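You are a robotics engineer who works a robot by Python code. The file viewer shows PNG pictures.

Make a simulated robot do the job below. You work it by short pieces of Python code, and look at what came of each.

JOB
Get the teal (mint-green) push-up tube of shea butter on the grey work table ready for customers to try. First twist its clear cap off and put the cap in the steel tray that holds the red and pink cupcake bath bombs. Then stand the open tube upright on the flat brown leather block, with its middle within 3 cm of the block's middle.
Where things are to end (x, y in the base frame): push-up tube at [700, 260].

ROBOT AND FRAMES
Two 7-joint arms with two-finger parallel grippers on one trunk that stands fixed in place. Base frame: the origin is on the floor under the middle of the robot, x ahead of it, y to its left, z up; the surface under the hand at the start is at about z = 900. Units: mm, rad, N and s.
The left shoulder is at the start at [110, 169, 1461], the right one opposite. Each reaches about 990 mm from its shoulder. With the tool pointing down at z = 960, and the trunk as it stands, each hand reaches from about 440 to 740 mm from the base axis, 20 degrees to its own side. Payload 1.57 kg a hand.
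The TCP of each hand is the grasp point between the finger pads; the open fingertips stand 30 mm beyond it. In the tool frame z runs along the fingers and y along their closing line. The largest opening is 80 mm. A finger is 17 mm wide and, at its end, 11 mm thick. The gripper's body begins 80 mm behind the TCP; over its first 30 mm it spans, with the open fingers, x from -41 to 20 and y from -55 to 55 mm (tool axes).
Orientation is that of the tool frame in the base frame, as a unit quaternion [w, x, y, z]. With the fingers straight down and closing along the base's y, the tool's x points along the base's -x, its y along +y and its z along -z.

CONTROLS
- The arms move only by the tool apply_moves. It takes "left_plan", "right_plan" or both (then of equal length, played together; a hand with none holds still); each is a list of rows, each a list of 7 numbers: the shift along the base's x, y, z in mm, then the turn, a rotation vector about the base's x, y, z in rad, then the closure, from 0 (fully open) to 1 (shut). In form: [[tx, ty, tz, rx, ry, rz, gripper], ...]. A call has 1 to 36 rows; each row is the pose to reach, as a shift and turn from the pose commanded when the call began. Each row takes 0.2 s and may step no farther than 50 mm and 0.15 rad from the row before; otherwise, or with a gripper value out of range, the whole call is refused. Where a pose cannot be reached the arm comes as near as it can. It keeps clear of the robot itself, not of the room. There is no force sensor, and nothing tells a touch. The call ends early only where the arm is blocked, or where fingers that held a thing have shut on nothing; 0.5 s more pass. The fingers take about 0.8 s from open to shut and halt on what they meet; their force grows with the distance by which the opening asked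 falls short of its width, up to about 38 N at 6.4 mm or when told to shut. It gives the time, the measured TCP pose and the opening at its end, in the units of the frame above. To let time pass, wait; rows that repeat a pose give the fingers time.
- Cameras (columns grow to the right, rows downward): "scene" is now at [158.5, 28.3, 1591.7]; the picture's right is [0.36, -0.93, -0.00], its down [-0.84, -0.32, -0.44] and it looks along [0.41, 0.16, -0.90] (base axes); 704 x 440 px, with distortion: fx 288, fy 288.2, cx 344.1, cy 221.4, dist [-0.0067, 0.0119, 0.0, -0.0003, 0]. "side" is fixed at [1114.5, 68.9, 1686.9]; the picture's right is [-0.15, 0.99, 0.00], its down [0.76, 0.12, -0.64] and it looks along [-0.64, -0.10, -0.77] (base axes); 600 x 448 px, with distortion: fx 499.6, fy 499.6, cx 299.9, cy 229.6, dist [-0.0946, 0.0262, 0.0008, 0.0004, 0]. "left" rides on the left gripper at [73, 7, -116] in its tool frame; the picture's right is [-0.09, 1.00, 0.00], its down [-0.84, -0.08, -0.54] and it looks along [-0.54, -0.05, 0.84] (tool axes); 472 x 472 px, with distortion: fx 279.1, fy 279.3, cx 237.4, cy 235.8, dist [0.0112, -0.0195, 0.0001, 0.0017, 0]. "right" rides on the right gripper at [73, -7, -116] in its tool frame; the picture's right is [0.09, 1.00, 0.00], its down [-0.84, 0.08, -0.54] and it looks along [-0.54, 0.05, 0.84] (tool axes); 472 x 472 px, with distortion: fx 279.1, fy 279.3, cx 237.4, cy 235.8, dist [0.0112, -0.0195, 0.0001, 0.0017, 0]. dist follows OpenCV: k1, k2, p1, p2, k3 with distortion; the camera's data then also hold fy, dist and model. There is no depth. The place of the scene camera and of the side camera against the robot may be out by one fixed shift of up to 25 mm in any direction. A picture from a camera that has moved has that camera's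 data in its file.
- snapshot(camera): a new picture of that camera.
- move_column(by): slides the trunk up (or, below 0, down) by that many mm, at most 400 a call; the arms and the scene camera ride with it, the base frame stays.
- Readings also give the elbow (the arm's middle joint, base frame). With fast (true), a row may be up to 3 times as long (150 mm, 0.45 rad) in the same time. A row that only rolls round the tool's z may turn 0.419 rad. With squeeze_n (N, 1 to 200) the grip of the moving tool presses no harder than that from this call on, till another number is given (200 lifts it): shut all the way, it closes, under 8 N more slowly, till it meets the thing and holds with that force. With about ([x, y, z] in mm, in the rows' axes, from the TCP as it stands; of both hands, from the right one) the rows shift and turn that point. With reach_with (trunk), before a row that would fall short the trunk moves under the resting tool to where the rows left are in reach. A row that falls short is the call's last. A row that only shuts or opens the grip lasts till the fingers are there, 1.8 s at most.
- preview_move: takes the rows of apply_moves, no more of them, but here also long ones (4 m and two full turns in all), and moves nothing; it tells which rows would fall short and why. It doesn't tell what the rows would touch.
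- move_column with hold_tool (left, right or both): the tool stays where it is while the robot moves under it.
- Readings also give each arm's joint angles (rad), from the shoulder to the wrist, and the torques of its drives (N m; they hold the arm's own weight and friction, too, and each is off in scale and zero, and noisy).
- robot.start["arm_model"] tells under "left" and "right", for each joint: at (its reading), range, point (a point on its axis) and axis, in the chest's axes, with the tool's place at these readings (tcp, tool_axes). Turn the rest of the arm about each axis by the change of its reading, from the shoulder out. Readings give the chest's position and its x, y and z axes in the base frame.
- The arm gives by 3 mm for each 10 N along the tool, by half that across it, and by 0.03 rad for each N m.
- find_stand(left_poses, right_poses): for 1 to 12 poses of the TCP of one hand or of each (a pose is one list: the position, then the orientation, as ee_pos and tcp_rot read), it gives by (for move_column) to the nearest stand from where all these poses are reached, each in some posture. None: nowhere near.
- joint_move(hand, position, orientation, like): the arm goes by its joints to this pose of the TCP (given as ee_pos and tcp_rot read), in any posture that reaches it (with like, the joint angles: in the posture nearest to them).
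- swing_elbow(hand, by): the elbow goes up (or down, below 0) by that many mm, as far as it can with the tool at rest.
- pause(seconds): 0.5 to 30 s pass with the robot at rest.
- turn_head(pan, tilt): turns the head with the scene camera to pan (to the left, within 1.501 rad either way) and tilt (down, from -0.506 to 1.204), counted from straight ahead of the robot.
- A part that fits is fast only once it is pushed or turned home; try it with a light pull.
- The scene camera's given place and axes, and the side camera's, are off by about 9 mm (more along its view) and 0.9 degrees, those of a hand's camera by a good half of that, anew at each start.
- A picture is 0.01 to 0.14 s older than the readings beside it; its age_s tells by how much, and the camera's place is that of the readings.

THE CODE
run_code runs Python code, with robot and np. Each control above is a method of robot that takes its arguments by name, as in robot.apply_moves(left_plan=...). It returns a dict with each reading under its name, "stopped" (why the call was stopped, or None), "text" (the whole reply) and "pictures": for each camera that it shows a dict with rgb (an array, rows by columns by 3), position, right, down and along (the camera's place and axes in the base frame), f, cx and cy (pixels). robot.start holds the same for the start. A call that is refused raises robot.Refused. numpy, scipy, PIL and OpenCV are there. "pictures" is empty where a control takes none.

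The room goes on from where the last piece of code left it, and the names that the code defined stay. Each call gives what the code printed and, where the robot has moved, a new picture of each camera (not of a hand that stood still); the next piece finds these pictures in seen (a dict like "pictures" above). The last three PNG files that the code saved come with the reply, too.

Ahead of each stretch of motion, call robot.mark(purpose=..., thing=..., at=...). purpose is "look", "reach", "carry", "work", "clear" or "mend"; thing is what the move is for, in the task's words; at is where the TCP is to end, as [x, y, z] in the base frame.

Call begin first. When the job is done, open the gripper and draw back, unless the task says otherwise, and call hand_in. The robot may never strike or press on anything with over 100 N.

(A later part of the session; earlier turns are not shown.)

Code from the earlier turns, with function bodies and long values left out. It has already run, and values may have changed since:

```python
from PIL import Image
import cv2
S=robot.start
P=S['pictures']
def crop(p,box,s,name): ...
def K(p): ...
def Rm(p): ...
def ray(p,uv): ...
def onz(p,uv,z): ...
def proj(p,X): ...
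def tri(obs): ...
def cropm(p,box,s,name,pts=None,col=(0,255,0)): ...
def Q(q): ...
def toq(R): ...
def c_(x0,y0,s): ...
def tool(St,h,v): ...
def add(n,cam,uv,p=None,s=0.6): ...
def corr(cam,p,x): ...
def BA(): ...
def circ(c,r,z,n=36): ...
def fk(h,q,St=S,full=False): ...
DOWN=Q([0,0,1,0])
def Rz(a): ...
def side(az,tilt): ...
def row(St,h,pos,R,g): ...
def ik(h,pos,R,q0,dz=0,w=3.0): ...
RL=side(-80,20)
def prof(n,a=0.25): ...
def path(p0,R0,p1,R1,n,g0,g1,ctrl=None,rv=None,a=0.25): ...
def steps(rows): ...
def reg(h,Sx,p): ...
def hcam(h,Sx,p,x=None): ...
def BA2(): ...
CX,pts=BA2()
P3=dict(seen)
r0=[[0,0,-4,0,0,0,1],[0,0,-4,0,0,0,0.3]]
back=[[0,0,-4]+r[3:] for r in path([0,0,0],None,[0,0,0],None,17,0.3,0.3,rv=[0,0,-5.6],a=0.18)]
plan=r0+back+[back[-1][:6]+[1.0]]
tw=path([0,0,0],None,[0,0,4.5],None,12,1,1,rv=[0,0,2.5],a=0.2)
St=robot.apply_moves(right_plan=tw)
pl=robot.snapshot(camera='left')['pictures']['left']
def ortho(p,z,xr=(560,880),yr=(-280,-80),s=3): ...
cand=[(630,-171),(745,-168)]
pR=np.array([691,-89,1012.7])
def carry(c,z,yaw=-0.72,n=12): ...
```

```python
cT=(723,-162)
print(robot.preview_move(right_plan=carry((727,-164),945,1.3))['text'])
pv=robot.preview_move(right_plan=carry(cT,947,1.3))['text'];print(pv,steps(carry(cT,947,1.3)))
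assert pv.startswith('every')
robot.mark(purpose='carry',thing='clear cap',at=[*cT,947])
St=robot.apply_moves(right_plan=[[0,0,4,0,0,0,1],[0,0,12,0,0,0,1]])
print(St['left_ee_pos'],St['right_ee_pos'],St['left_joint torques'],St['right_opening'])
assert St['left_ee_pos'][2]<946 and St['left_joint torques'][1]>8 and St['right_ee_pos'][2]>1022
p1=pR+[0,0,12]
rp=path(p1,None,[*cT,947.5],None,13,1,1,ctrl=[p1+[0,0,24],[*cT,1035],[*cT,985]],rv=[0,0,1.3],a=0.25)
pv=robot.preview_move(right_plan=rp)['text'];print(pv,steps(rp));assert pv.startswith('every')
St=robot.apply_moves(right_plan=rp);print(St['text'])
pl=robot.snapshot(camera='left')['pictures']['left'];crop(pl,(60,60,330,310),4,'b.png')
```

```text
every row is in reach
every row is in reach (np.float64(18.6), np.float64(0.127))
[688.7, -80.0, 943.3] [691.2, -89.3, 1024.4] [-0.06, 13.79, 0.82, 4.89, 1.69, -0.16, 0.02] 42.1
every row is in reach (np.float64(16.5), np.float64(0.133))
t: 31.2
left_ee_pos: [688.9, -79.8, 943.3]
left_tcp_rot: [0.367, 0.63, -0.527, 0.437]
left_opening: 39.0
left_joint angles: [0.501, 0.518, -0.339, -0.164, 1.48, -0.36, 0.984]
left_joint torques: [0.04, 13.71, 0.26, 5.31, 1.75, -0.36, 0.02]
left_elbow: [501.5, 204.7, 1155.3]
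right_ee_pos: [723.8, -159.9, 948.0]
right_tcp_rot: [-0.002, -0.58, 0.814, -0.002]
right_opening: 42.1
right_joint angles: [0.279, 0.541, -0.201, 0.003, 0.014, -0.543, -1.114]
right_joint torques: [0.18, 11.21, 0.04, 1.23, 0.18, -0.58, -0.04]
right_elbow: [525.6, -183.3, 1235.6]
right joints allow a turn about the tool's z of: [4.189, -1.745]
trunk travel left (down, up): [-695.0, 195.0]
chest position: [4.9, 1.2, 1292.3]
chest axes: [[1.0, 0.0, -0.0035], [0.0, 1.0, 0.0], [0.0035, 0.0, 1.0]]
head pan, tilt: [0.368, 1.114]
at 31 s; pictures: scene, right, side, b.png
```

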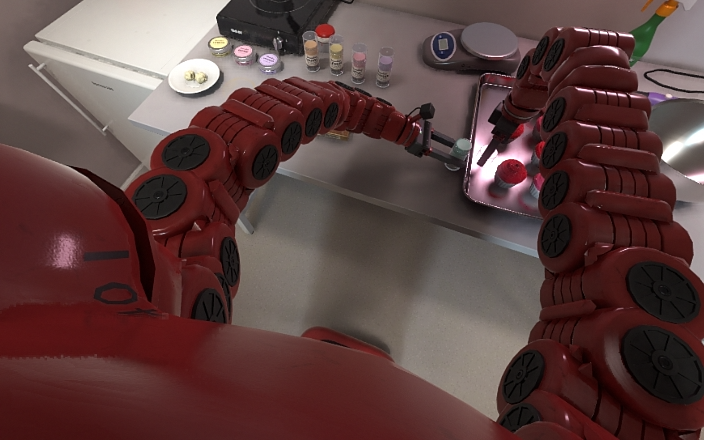

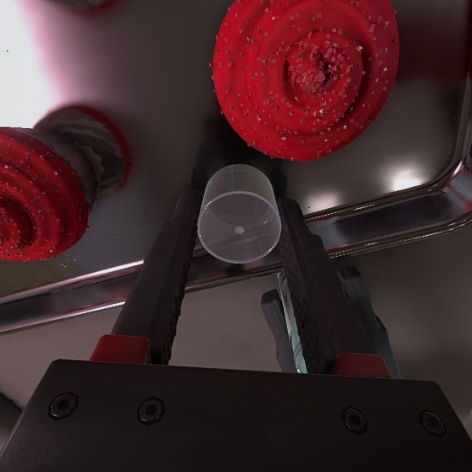

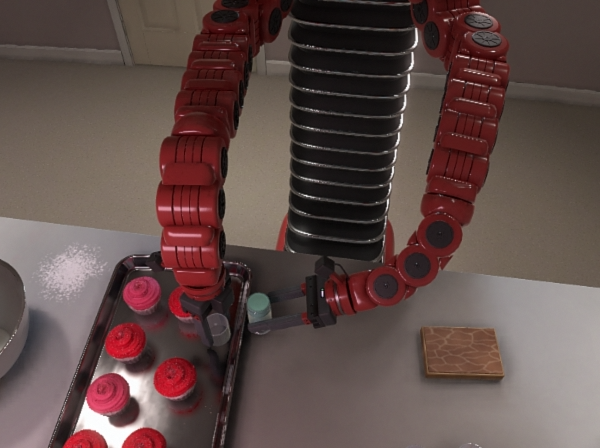

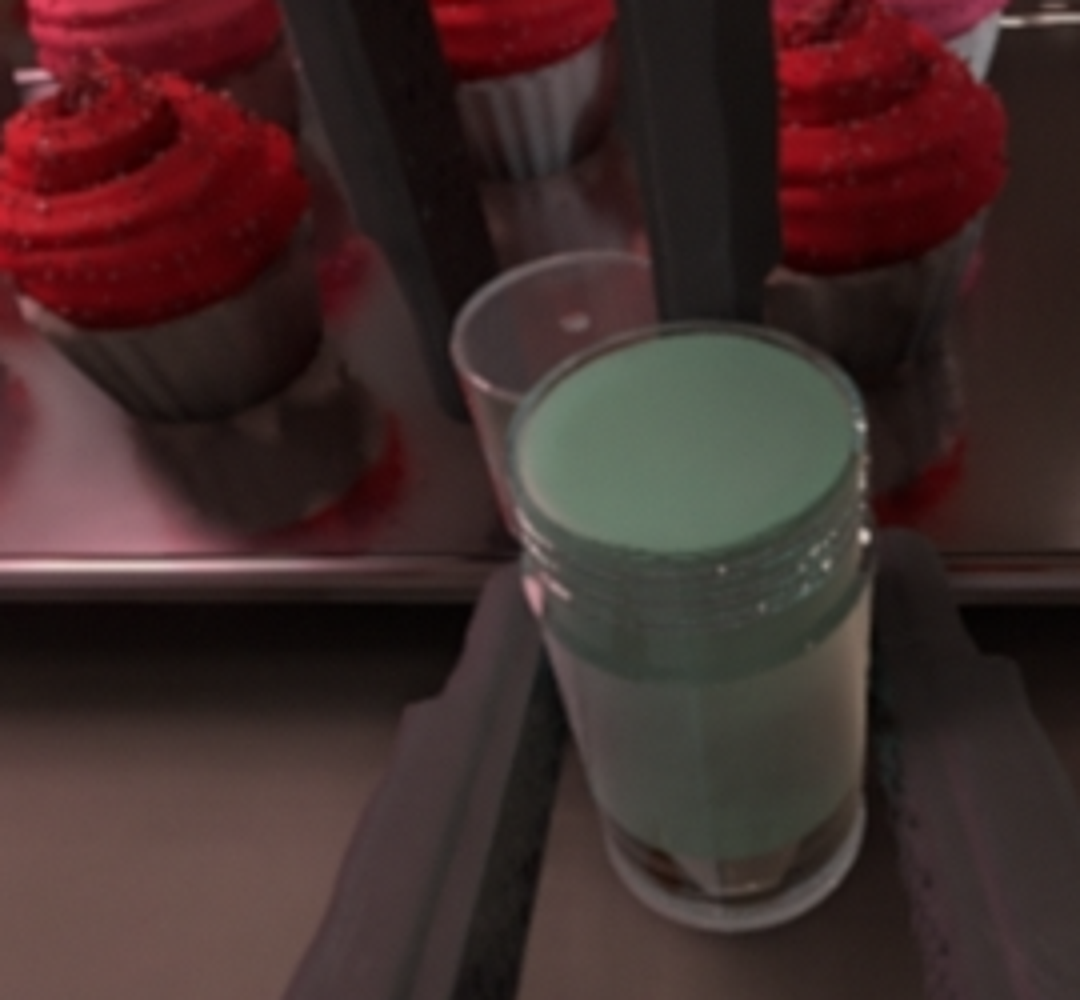

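```python
pL=np.array([688.9,-79.4,943.3]);RL2=side(-42,20);d2=np.array([np.cos(np.radians(-42)),np.sin(np.radians(-42))])
eL=np.array([*(np.array([700,260])-11*d2),967])
lp=path(pL,RL,eL,RL2,18,1,1,ctrl=[pL+[0,15,75],eL+[0,0,80]],a=0.3)
pr=np.array([723.5,-160.5,945.5])
rp=path(pr,None,[680,-230,1080],None,12,0.3,0.3,ctrl=[pr+[0,0,70],pr+[0,0,110]],rv=[0,0,0],a=0.3)
for i,r in enumerate(rp): r[6]=float(np.clip(0.3*(10-i)/5,0,0.3))
rp+= [rp[-1]]*6
pv=robot.preview_move(left_plan=lp,right_plan=rp)['text'];print(pv,steps(lp),steps(rp));print(np.array(rp)[:7]);print(np.array(lp)[:,:3]+pL)
assert pv.startswith('every')
robot.mark(purpose='carry',thing='clear cap',at=[723,-161,945.5])
St=robot.apply_moves(right_plan=[[0,0,-2.5,0,0,0,1]]);print(St['right_ee_pos'],St['right_joint torques'])
```

```text
left hand would fall short: row 8, 9, 10, 11, 12 (row 8: joint 2, 3 at its end (1 is at the shoulder); short by 38.0 mm and 0.052 rad; another posture of the arm reaches the last pose; with reach_with the robot looks for a place from which the rows are in reach) (np.float64(40.4), np.float64(0.053)) (np.float64(21.0), np.float64(0.0))
[[ -0.     -0.      3.43    0.      0.      0.      0.3  ]
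 [ -0.012  -0.02   13.43    0.      0.      0.      0.3  ]
 [ -0.141  -0.225  29.16    0.      0.      0.      0.3  ]
 [ -0.793  -1.267  49.295   0.      0.      0.      0.3  ]
 [ -2.417  -3.861  67.833   0.      0.      0.      0.3  ]
 [ -5.438  -8.688  84.312   0.      0.      0.      0.3  ]
 [-10.288 -16.438  98.878   0.      0.      0.      0.24 ]]
[[ 688.9    -79.019  944.942]
 [ 688.907  -77.279  949.777]
 [ 688.937  -72.48   957.523]
 [ 689.011  -62.092  967.681]
 [ 689.159  -43.222  979.489]
 [ 689.399  -13.853  991.658]
 [ 689.691   21.03  1001.469]
 [ 690.018   59.493 1008.737]
 [ 690.363   99.605 1013.275]
 [ 690.707  139.436 1014.898]
 [ 691.034  177.052 1013.42 ]
 [ 691.327  210.524 1008.655]
 [ 691.567  237.919 1000.418]
 [ 691.714  254.712  990.766]
 [ 691.789  263.214  981.434]
 [ 691.818  266.521  973.759]
 [ 691.825  267.307  968.742]
 [ 691.825  267.36   967.   ]]
Traceback (most recent call last):
  File "code26", line 10, in <module>
    assert pv.startswith('every')
           ~~~~~~~~~~~~~^^^^^^^^^
AssertionError
at 31 s; pictures: scene, side
```

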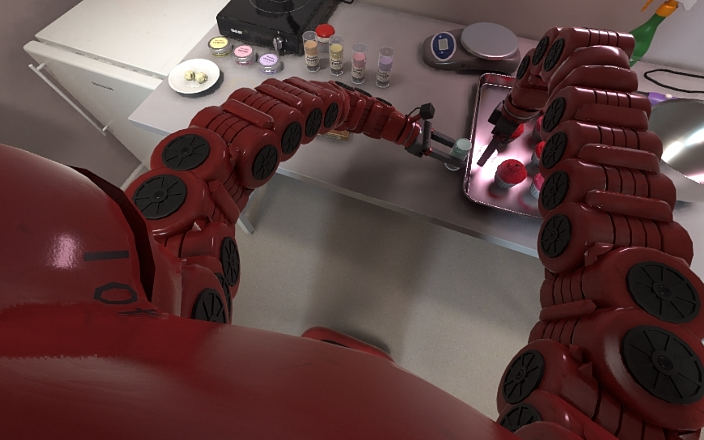

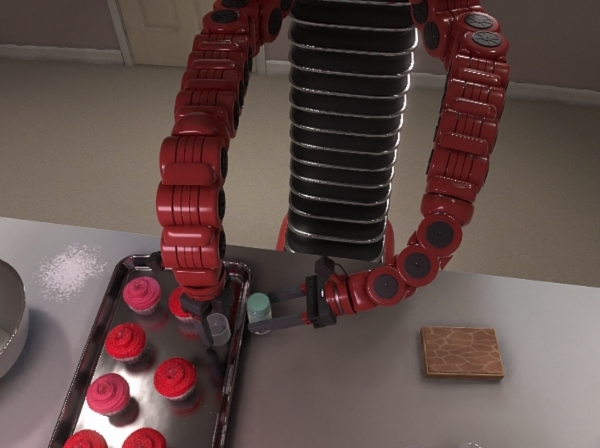

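```python
def lpath(az,bx,h):
    R2=side(az,20);d2=np.array([np.cos(np.radians(az)),np.sin(np.radians(az))])
    e=np.array([*(np.array([700,260])-11*d2),966])
    return path(pL,RL,e,R2,19,1,1,ctrl=[pL+[5,25,h],[690+bx,100,1000],e+[0,0,h]],a=0.3),e,R2
for az in (-42,-47,-52):
    for bx in (30,60):
        lp,eL,RL2=lpath(az,bx,50)
        z2=RL2.apply([0,0,1])
        ext=[list(np.array(lp[-1][:3])-z2*k+[0,0,u])+lp[-1][3:] for k,u in ((25,0),(50,5),(70,20),(80,45))]
        print(az,bx,steps(lp),robot.preview_move(left_plan=lp+[[float(v) for v in r] for r in ext],right_plan=rp+[rp[-1]]*5)['text'])
```

```text
-42 30 (np.float64(37.2), np.float64(0.05)) left hand would fall short: row 21, 22, 23 (row 21: joint 2, 3, 4 at its end (1 is at the shoulder); short by 27.0 mm and 0.0 rad; another posture of the arm reaches the last pose; with reach_with the robot looks for a place from which the rows are in reach)
-42 60 (np.float64(37.2), np.float64(0.05)) every row is in reach
-47 30 (np.float64(37.3), np.float64(0.043)) every row is in reach
-47 60 (np.float64(37.3), np.float64(0.043)) every row is in reach
-52 30 (np.float64(37.4), np.float64(0.037)) every row is in reach
-52 60 (np.float64(37.4), np.float64(0.037)) every row is in reach
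at 31 s; pictures: scene, side
```

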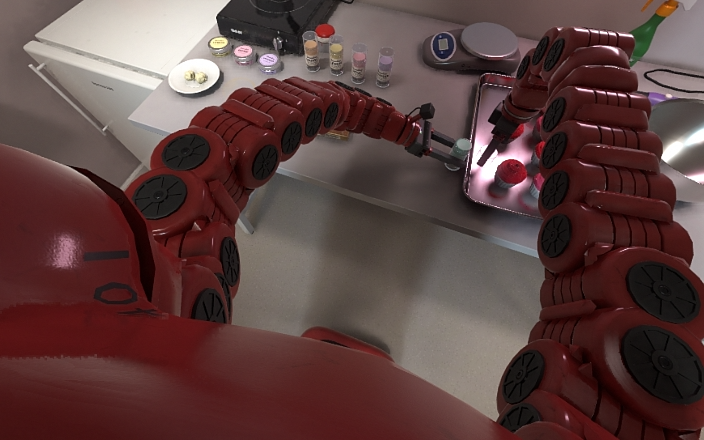

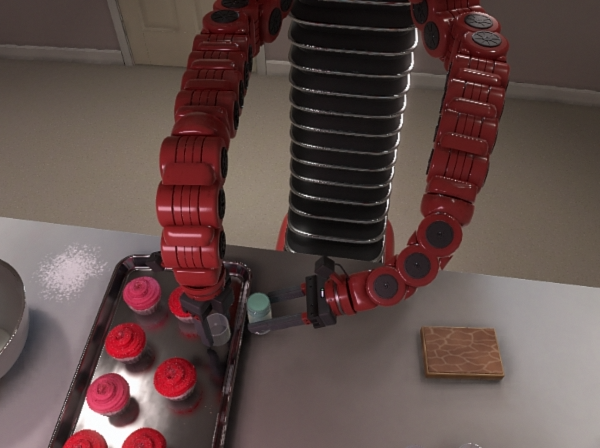

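```python
robot.mark(purpose='carry',thing='clear cap',at=[723,-161,945.5])
St=robot.apply_moves(right_plan=[[0,0,-2.5,0,0,0,1]]);print(St['right_ee_pos'],St['right_joint torques'])
robot.mark(purpose='clear',thing='clear cap',at=[723,-161,945.5])
St=robot.apply_moves(right_plan=[[0,0,0,0,0,0,0.3]]);print(St['right_ee_pos'],St['right_opening'])
assert St['right_opening']>52
lp,eL,RL2=lpath(-48,55,55);rp2=rp+[rp[-1]]
pv=robot.preview_move(left_plan=lp,right_plan=rp2)['text'];print(pv);assert pv.startswith('every')
robot.mark(purpose='carry',thing='open teal push-up tube',at=list(map(float,eL)))
St=robot.apply_moves(left_plan=lp,right_plan=rp2);print(St['text'],eL)
```

```text
[723.5, -160.0, 947.9] [0.01, 5.98, 0.75, -3.82, 0.14, -1.62, -0.03]
[723.3, -162.0, 945.0] 55.9
every row is in reach
t: 37.7
left_ee_pos: [692.9, 268.9, 966.5]
left_tcp_rot: [0.233, 0.75, -0.334, 0.522]
left_opening: 39.0
left_joint angles: [1.36, 0.562, -0.538, -0.192, 1.649, -0.358, 0.935]
left_joint torques: [-0.36, 11.03, 2.42, 6.9, 1.91, -0.56, 0.04]
left_elbow: [387.0, 413.6, 1182.9]
right_ee_pos: [679.9, -231.0, 1080.4]
right_tcp_rot: [-0.002, -0.579, 0.815, -0.001]
right_opening: 79.9
right_joint angles: [0.791, 0.614, -0.44, 0.052, 0.225, -0.651, -1.082]
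right_joint torques: [-0.42, 10.12, 3.84, 3.86, 0.0, -0.03, -0.1]
right_elbow: [482.2, -259.2, 1318.4]
left joints allow a turn about the tool's z of: [4.712, -2.269]
right joints allow a turn about the tool's z of: [4.014, -1.92]
trunk travel left (down, up): [-695.0, 195.0]
chest position: [4.5, 1.6, 1296.8]
chest axes: [[1.0, 0.0, -0.0032], [0.0, 1.0, -0.0005], [0.0032, 0.0005, 1.0]]
head pan, tilt: [0.368, 1.114] [692.64  268.175 966.   ]
at 38 s; pictures: scene, right, left, side
```

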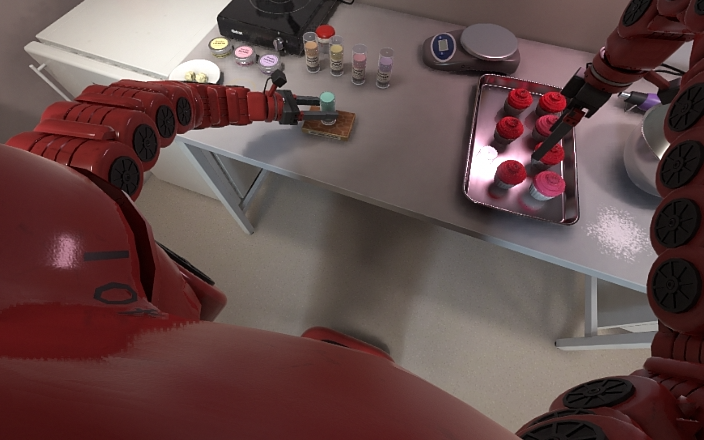

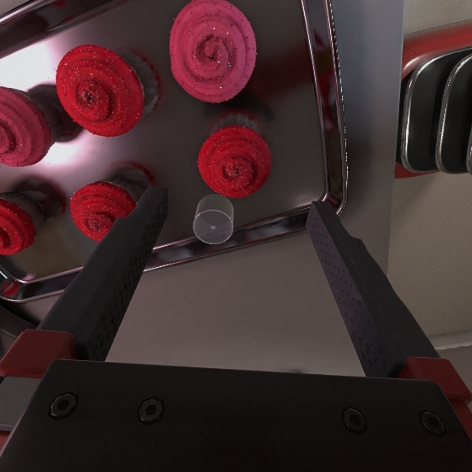

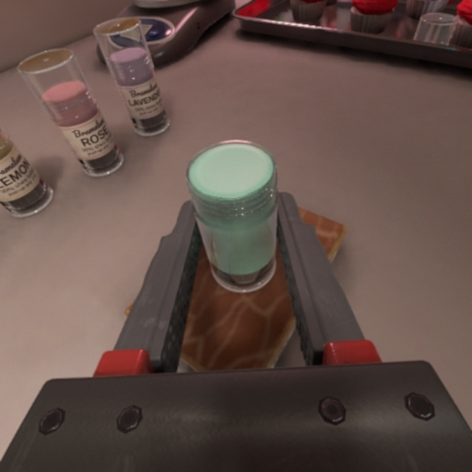

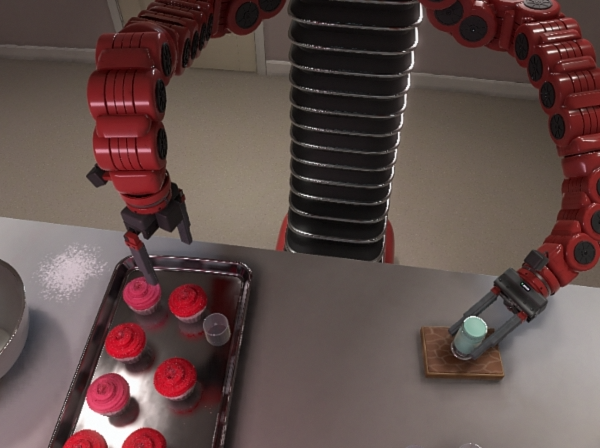

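```python
robot.mark(purpose='carry',thing='open teal push-up tube',at=[692.6,268.2,963])
St=robot.apply_moves(left_plan=[[0,0,-3.2,0,0,0,1]]);print(St['left_ee_pos'],St['left_joint torques'])
z2=RL2.apply([0,0,1]);p0=np.zeros(3)
ret=[[0,0,0,0,0,0,0.0]]+path(p0,None,-85*z2+[0,0,55],None,9,0,0,ctrl=[-70*z2],rv=[0,0,0],a=0.3)
print(robot.preview_move(left_plan=ret)['text'])
```

```text
[691.2, 268.5, 965.1] [-0.55, 8.65, 0.87, -3.44, 0.51, 0.4, 0.01]
every row is in reach
at 38 s; pictures: scene, side
```

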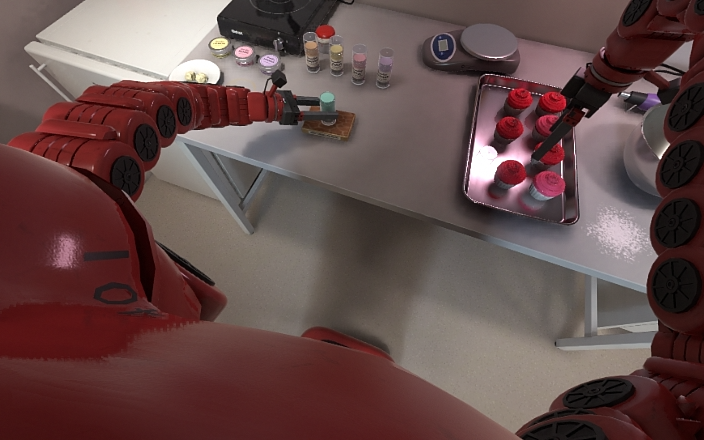

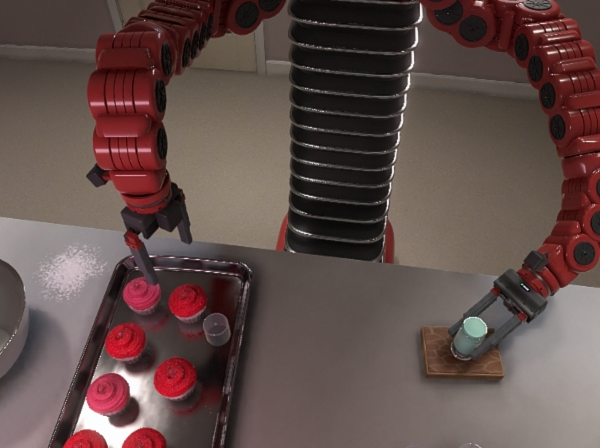

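```python
robot.mark(purpose='clear',thing='open teal push-up tube',at=list(map(float,np.array([692.6,268.2,963])+ret[-1][:3])))
St=robot.apply_moves(left_plan=ret);print(St['text'])
pl=robot.snapshot(camera='left')['pictures']['left'];ps=robot.snapshot(camera='side')['pictures']['side']
cl=hcam('left',St,pl);m=circ([700,260],20,922,24)+circ([700,260],19,998,24)
cropm(cl,(130,90,350,310),4,'a.png',proj(cl,m))
Image.fromarray(np.vstack([P['side']['rgb'][220:],ps['rgb'][220:]])).resize((1200,912),Image.BICUBIC).save('b.png')
```

```text
t: 46.4
left_ee_pos: [637.2, 328.8, 1046.6]
left_tcp_rot: [0.234, 0.748, -0.332, 0.524]
left_opening: 80.0
left_joint angles: [0.728, 0.257, 0.105, 0.335, 1.468, -0.595, 2.075]
left_joint torques: [-0.21, 15.3, 0.29, 4.8, 2.4, 0.28, 0.02]
left_elbow: [323.7, 417.0, 1048.1]
right_ee_pos: [680.1, -231.1, 1080.4]
right_tcp_rot: [-0.002, -0.58, 0.814, -0.001]
right_opening: 79.9
right_joint angles: [0.787, 0.614, -0.438, 0.054, 0.22, -0.651, -1.084]
right_joint torques: [-0.07, 10.25, 3.73, 3.72, 0.03, 0.04, -0.06]
right_elbow: [483.3, -260.9, 1316.0]
left joints allow a turn about the tool's z of: [5.061, -0.873]
trunk travel left (down, up): [-695.0, 195.0]
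chest position: [4.2, 1.4, 1297.1]
chest axes: [[1.0, 0.0, -0.003], [0.0, 1.0, -0.0004], [0.003, 0.0004, 1.0]]
head pan, tilt: [0.368, 1.114]
at 46 s; pictures: scene, left, side, a.png, b.png
```

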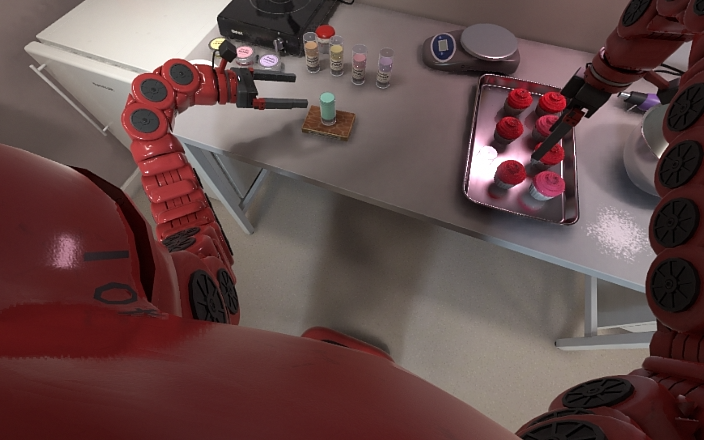

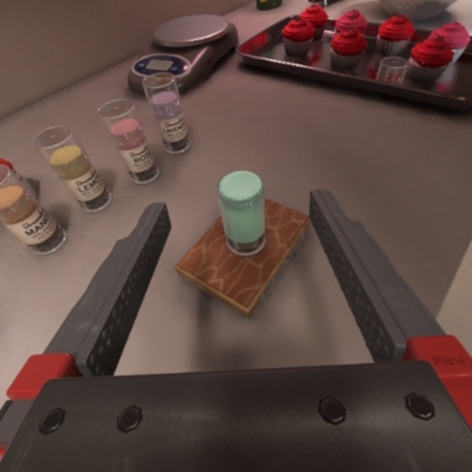

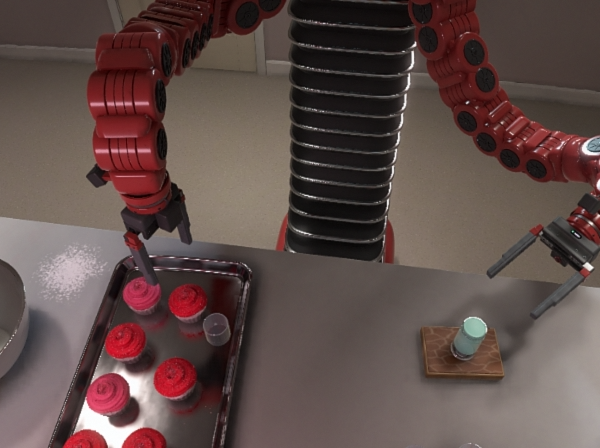

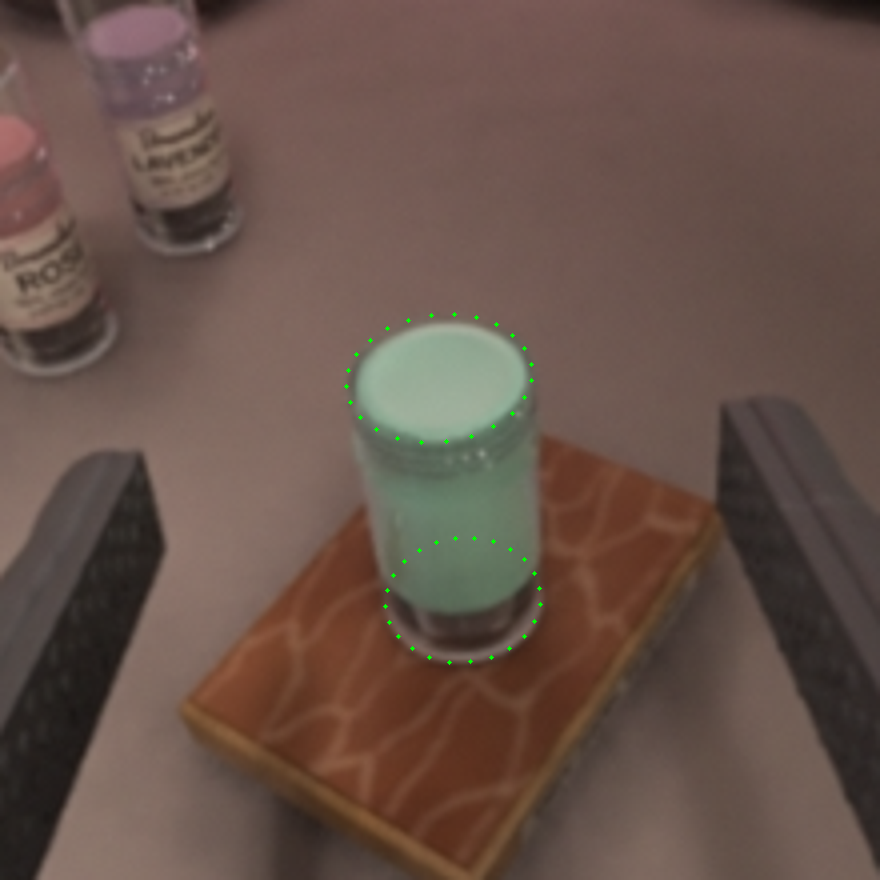

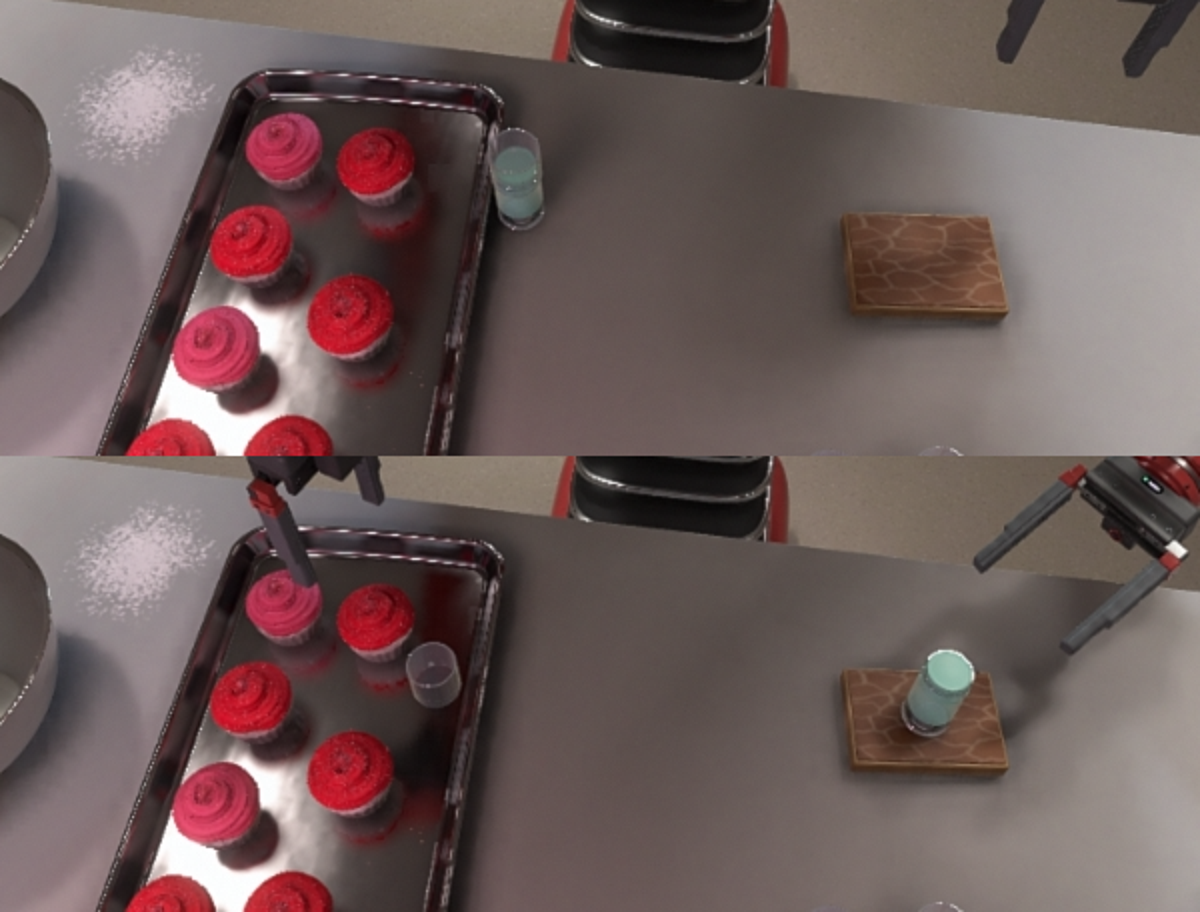

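```python
Image.fromarray(np.vstack([P3['scene']['rgb'][0:140,100:420],seen['scene']['rgb'][0:140,100:420]])).resize((1280,1120),Image.BICUBIC).save('b.png')
```

```text
at 46 s; pictures: b.png
```

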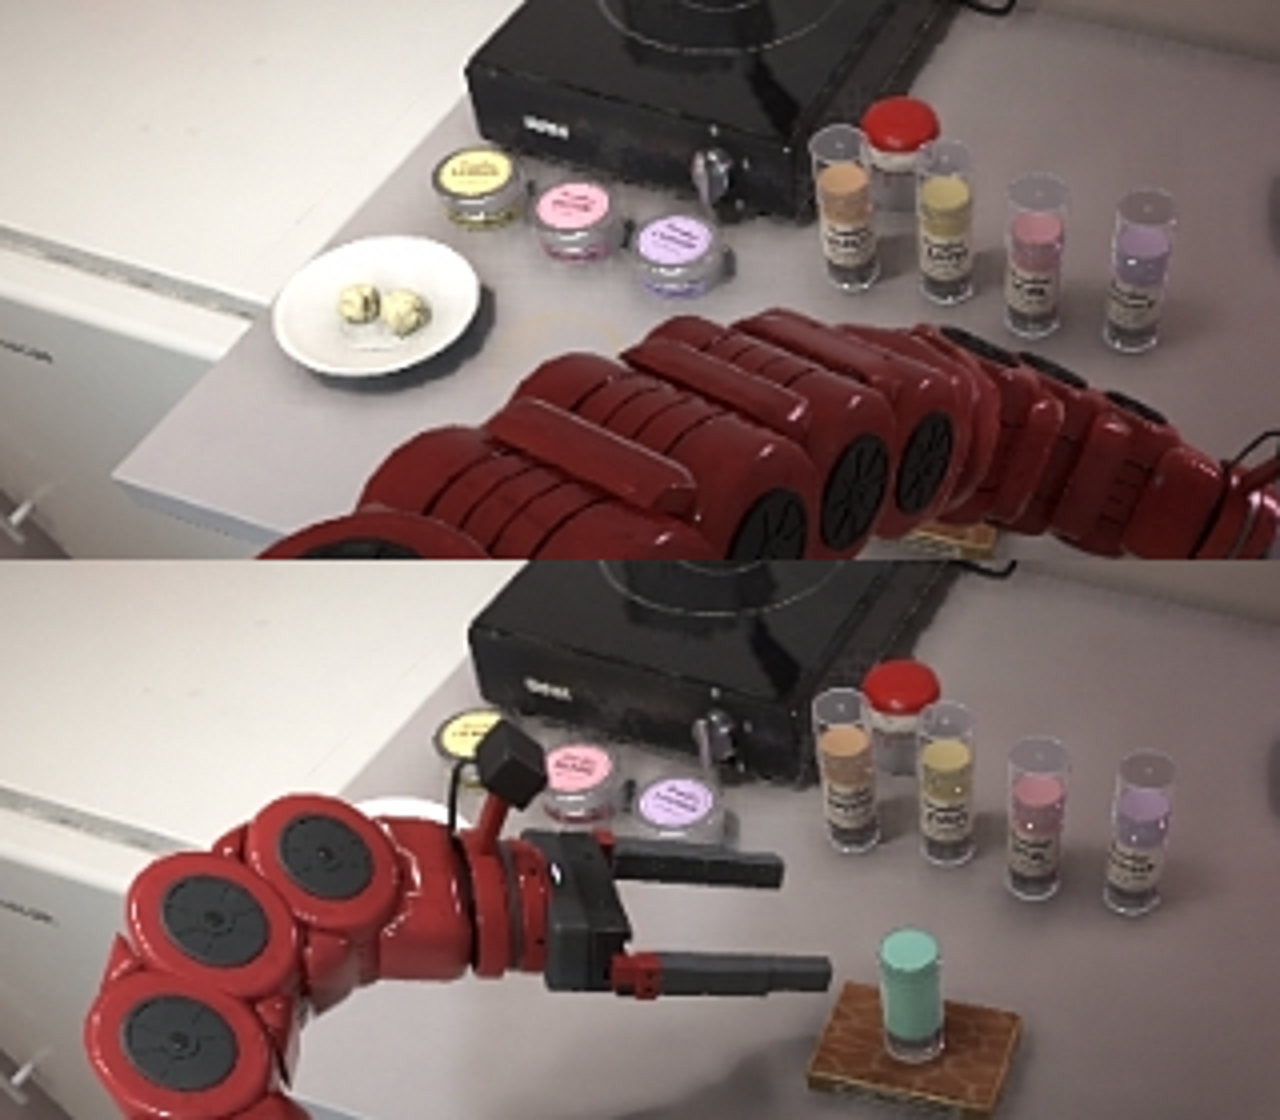

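Request:
hand_in()

```text
Handed in.
```

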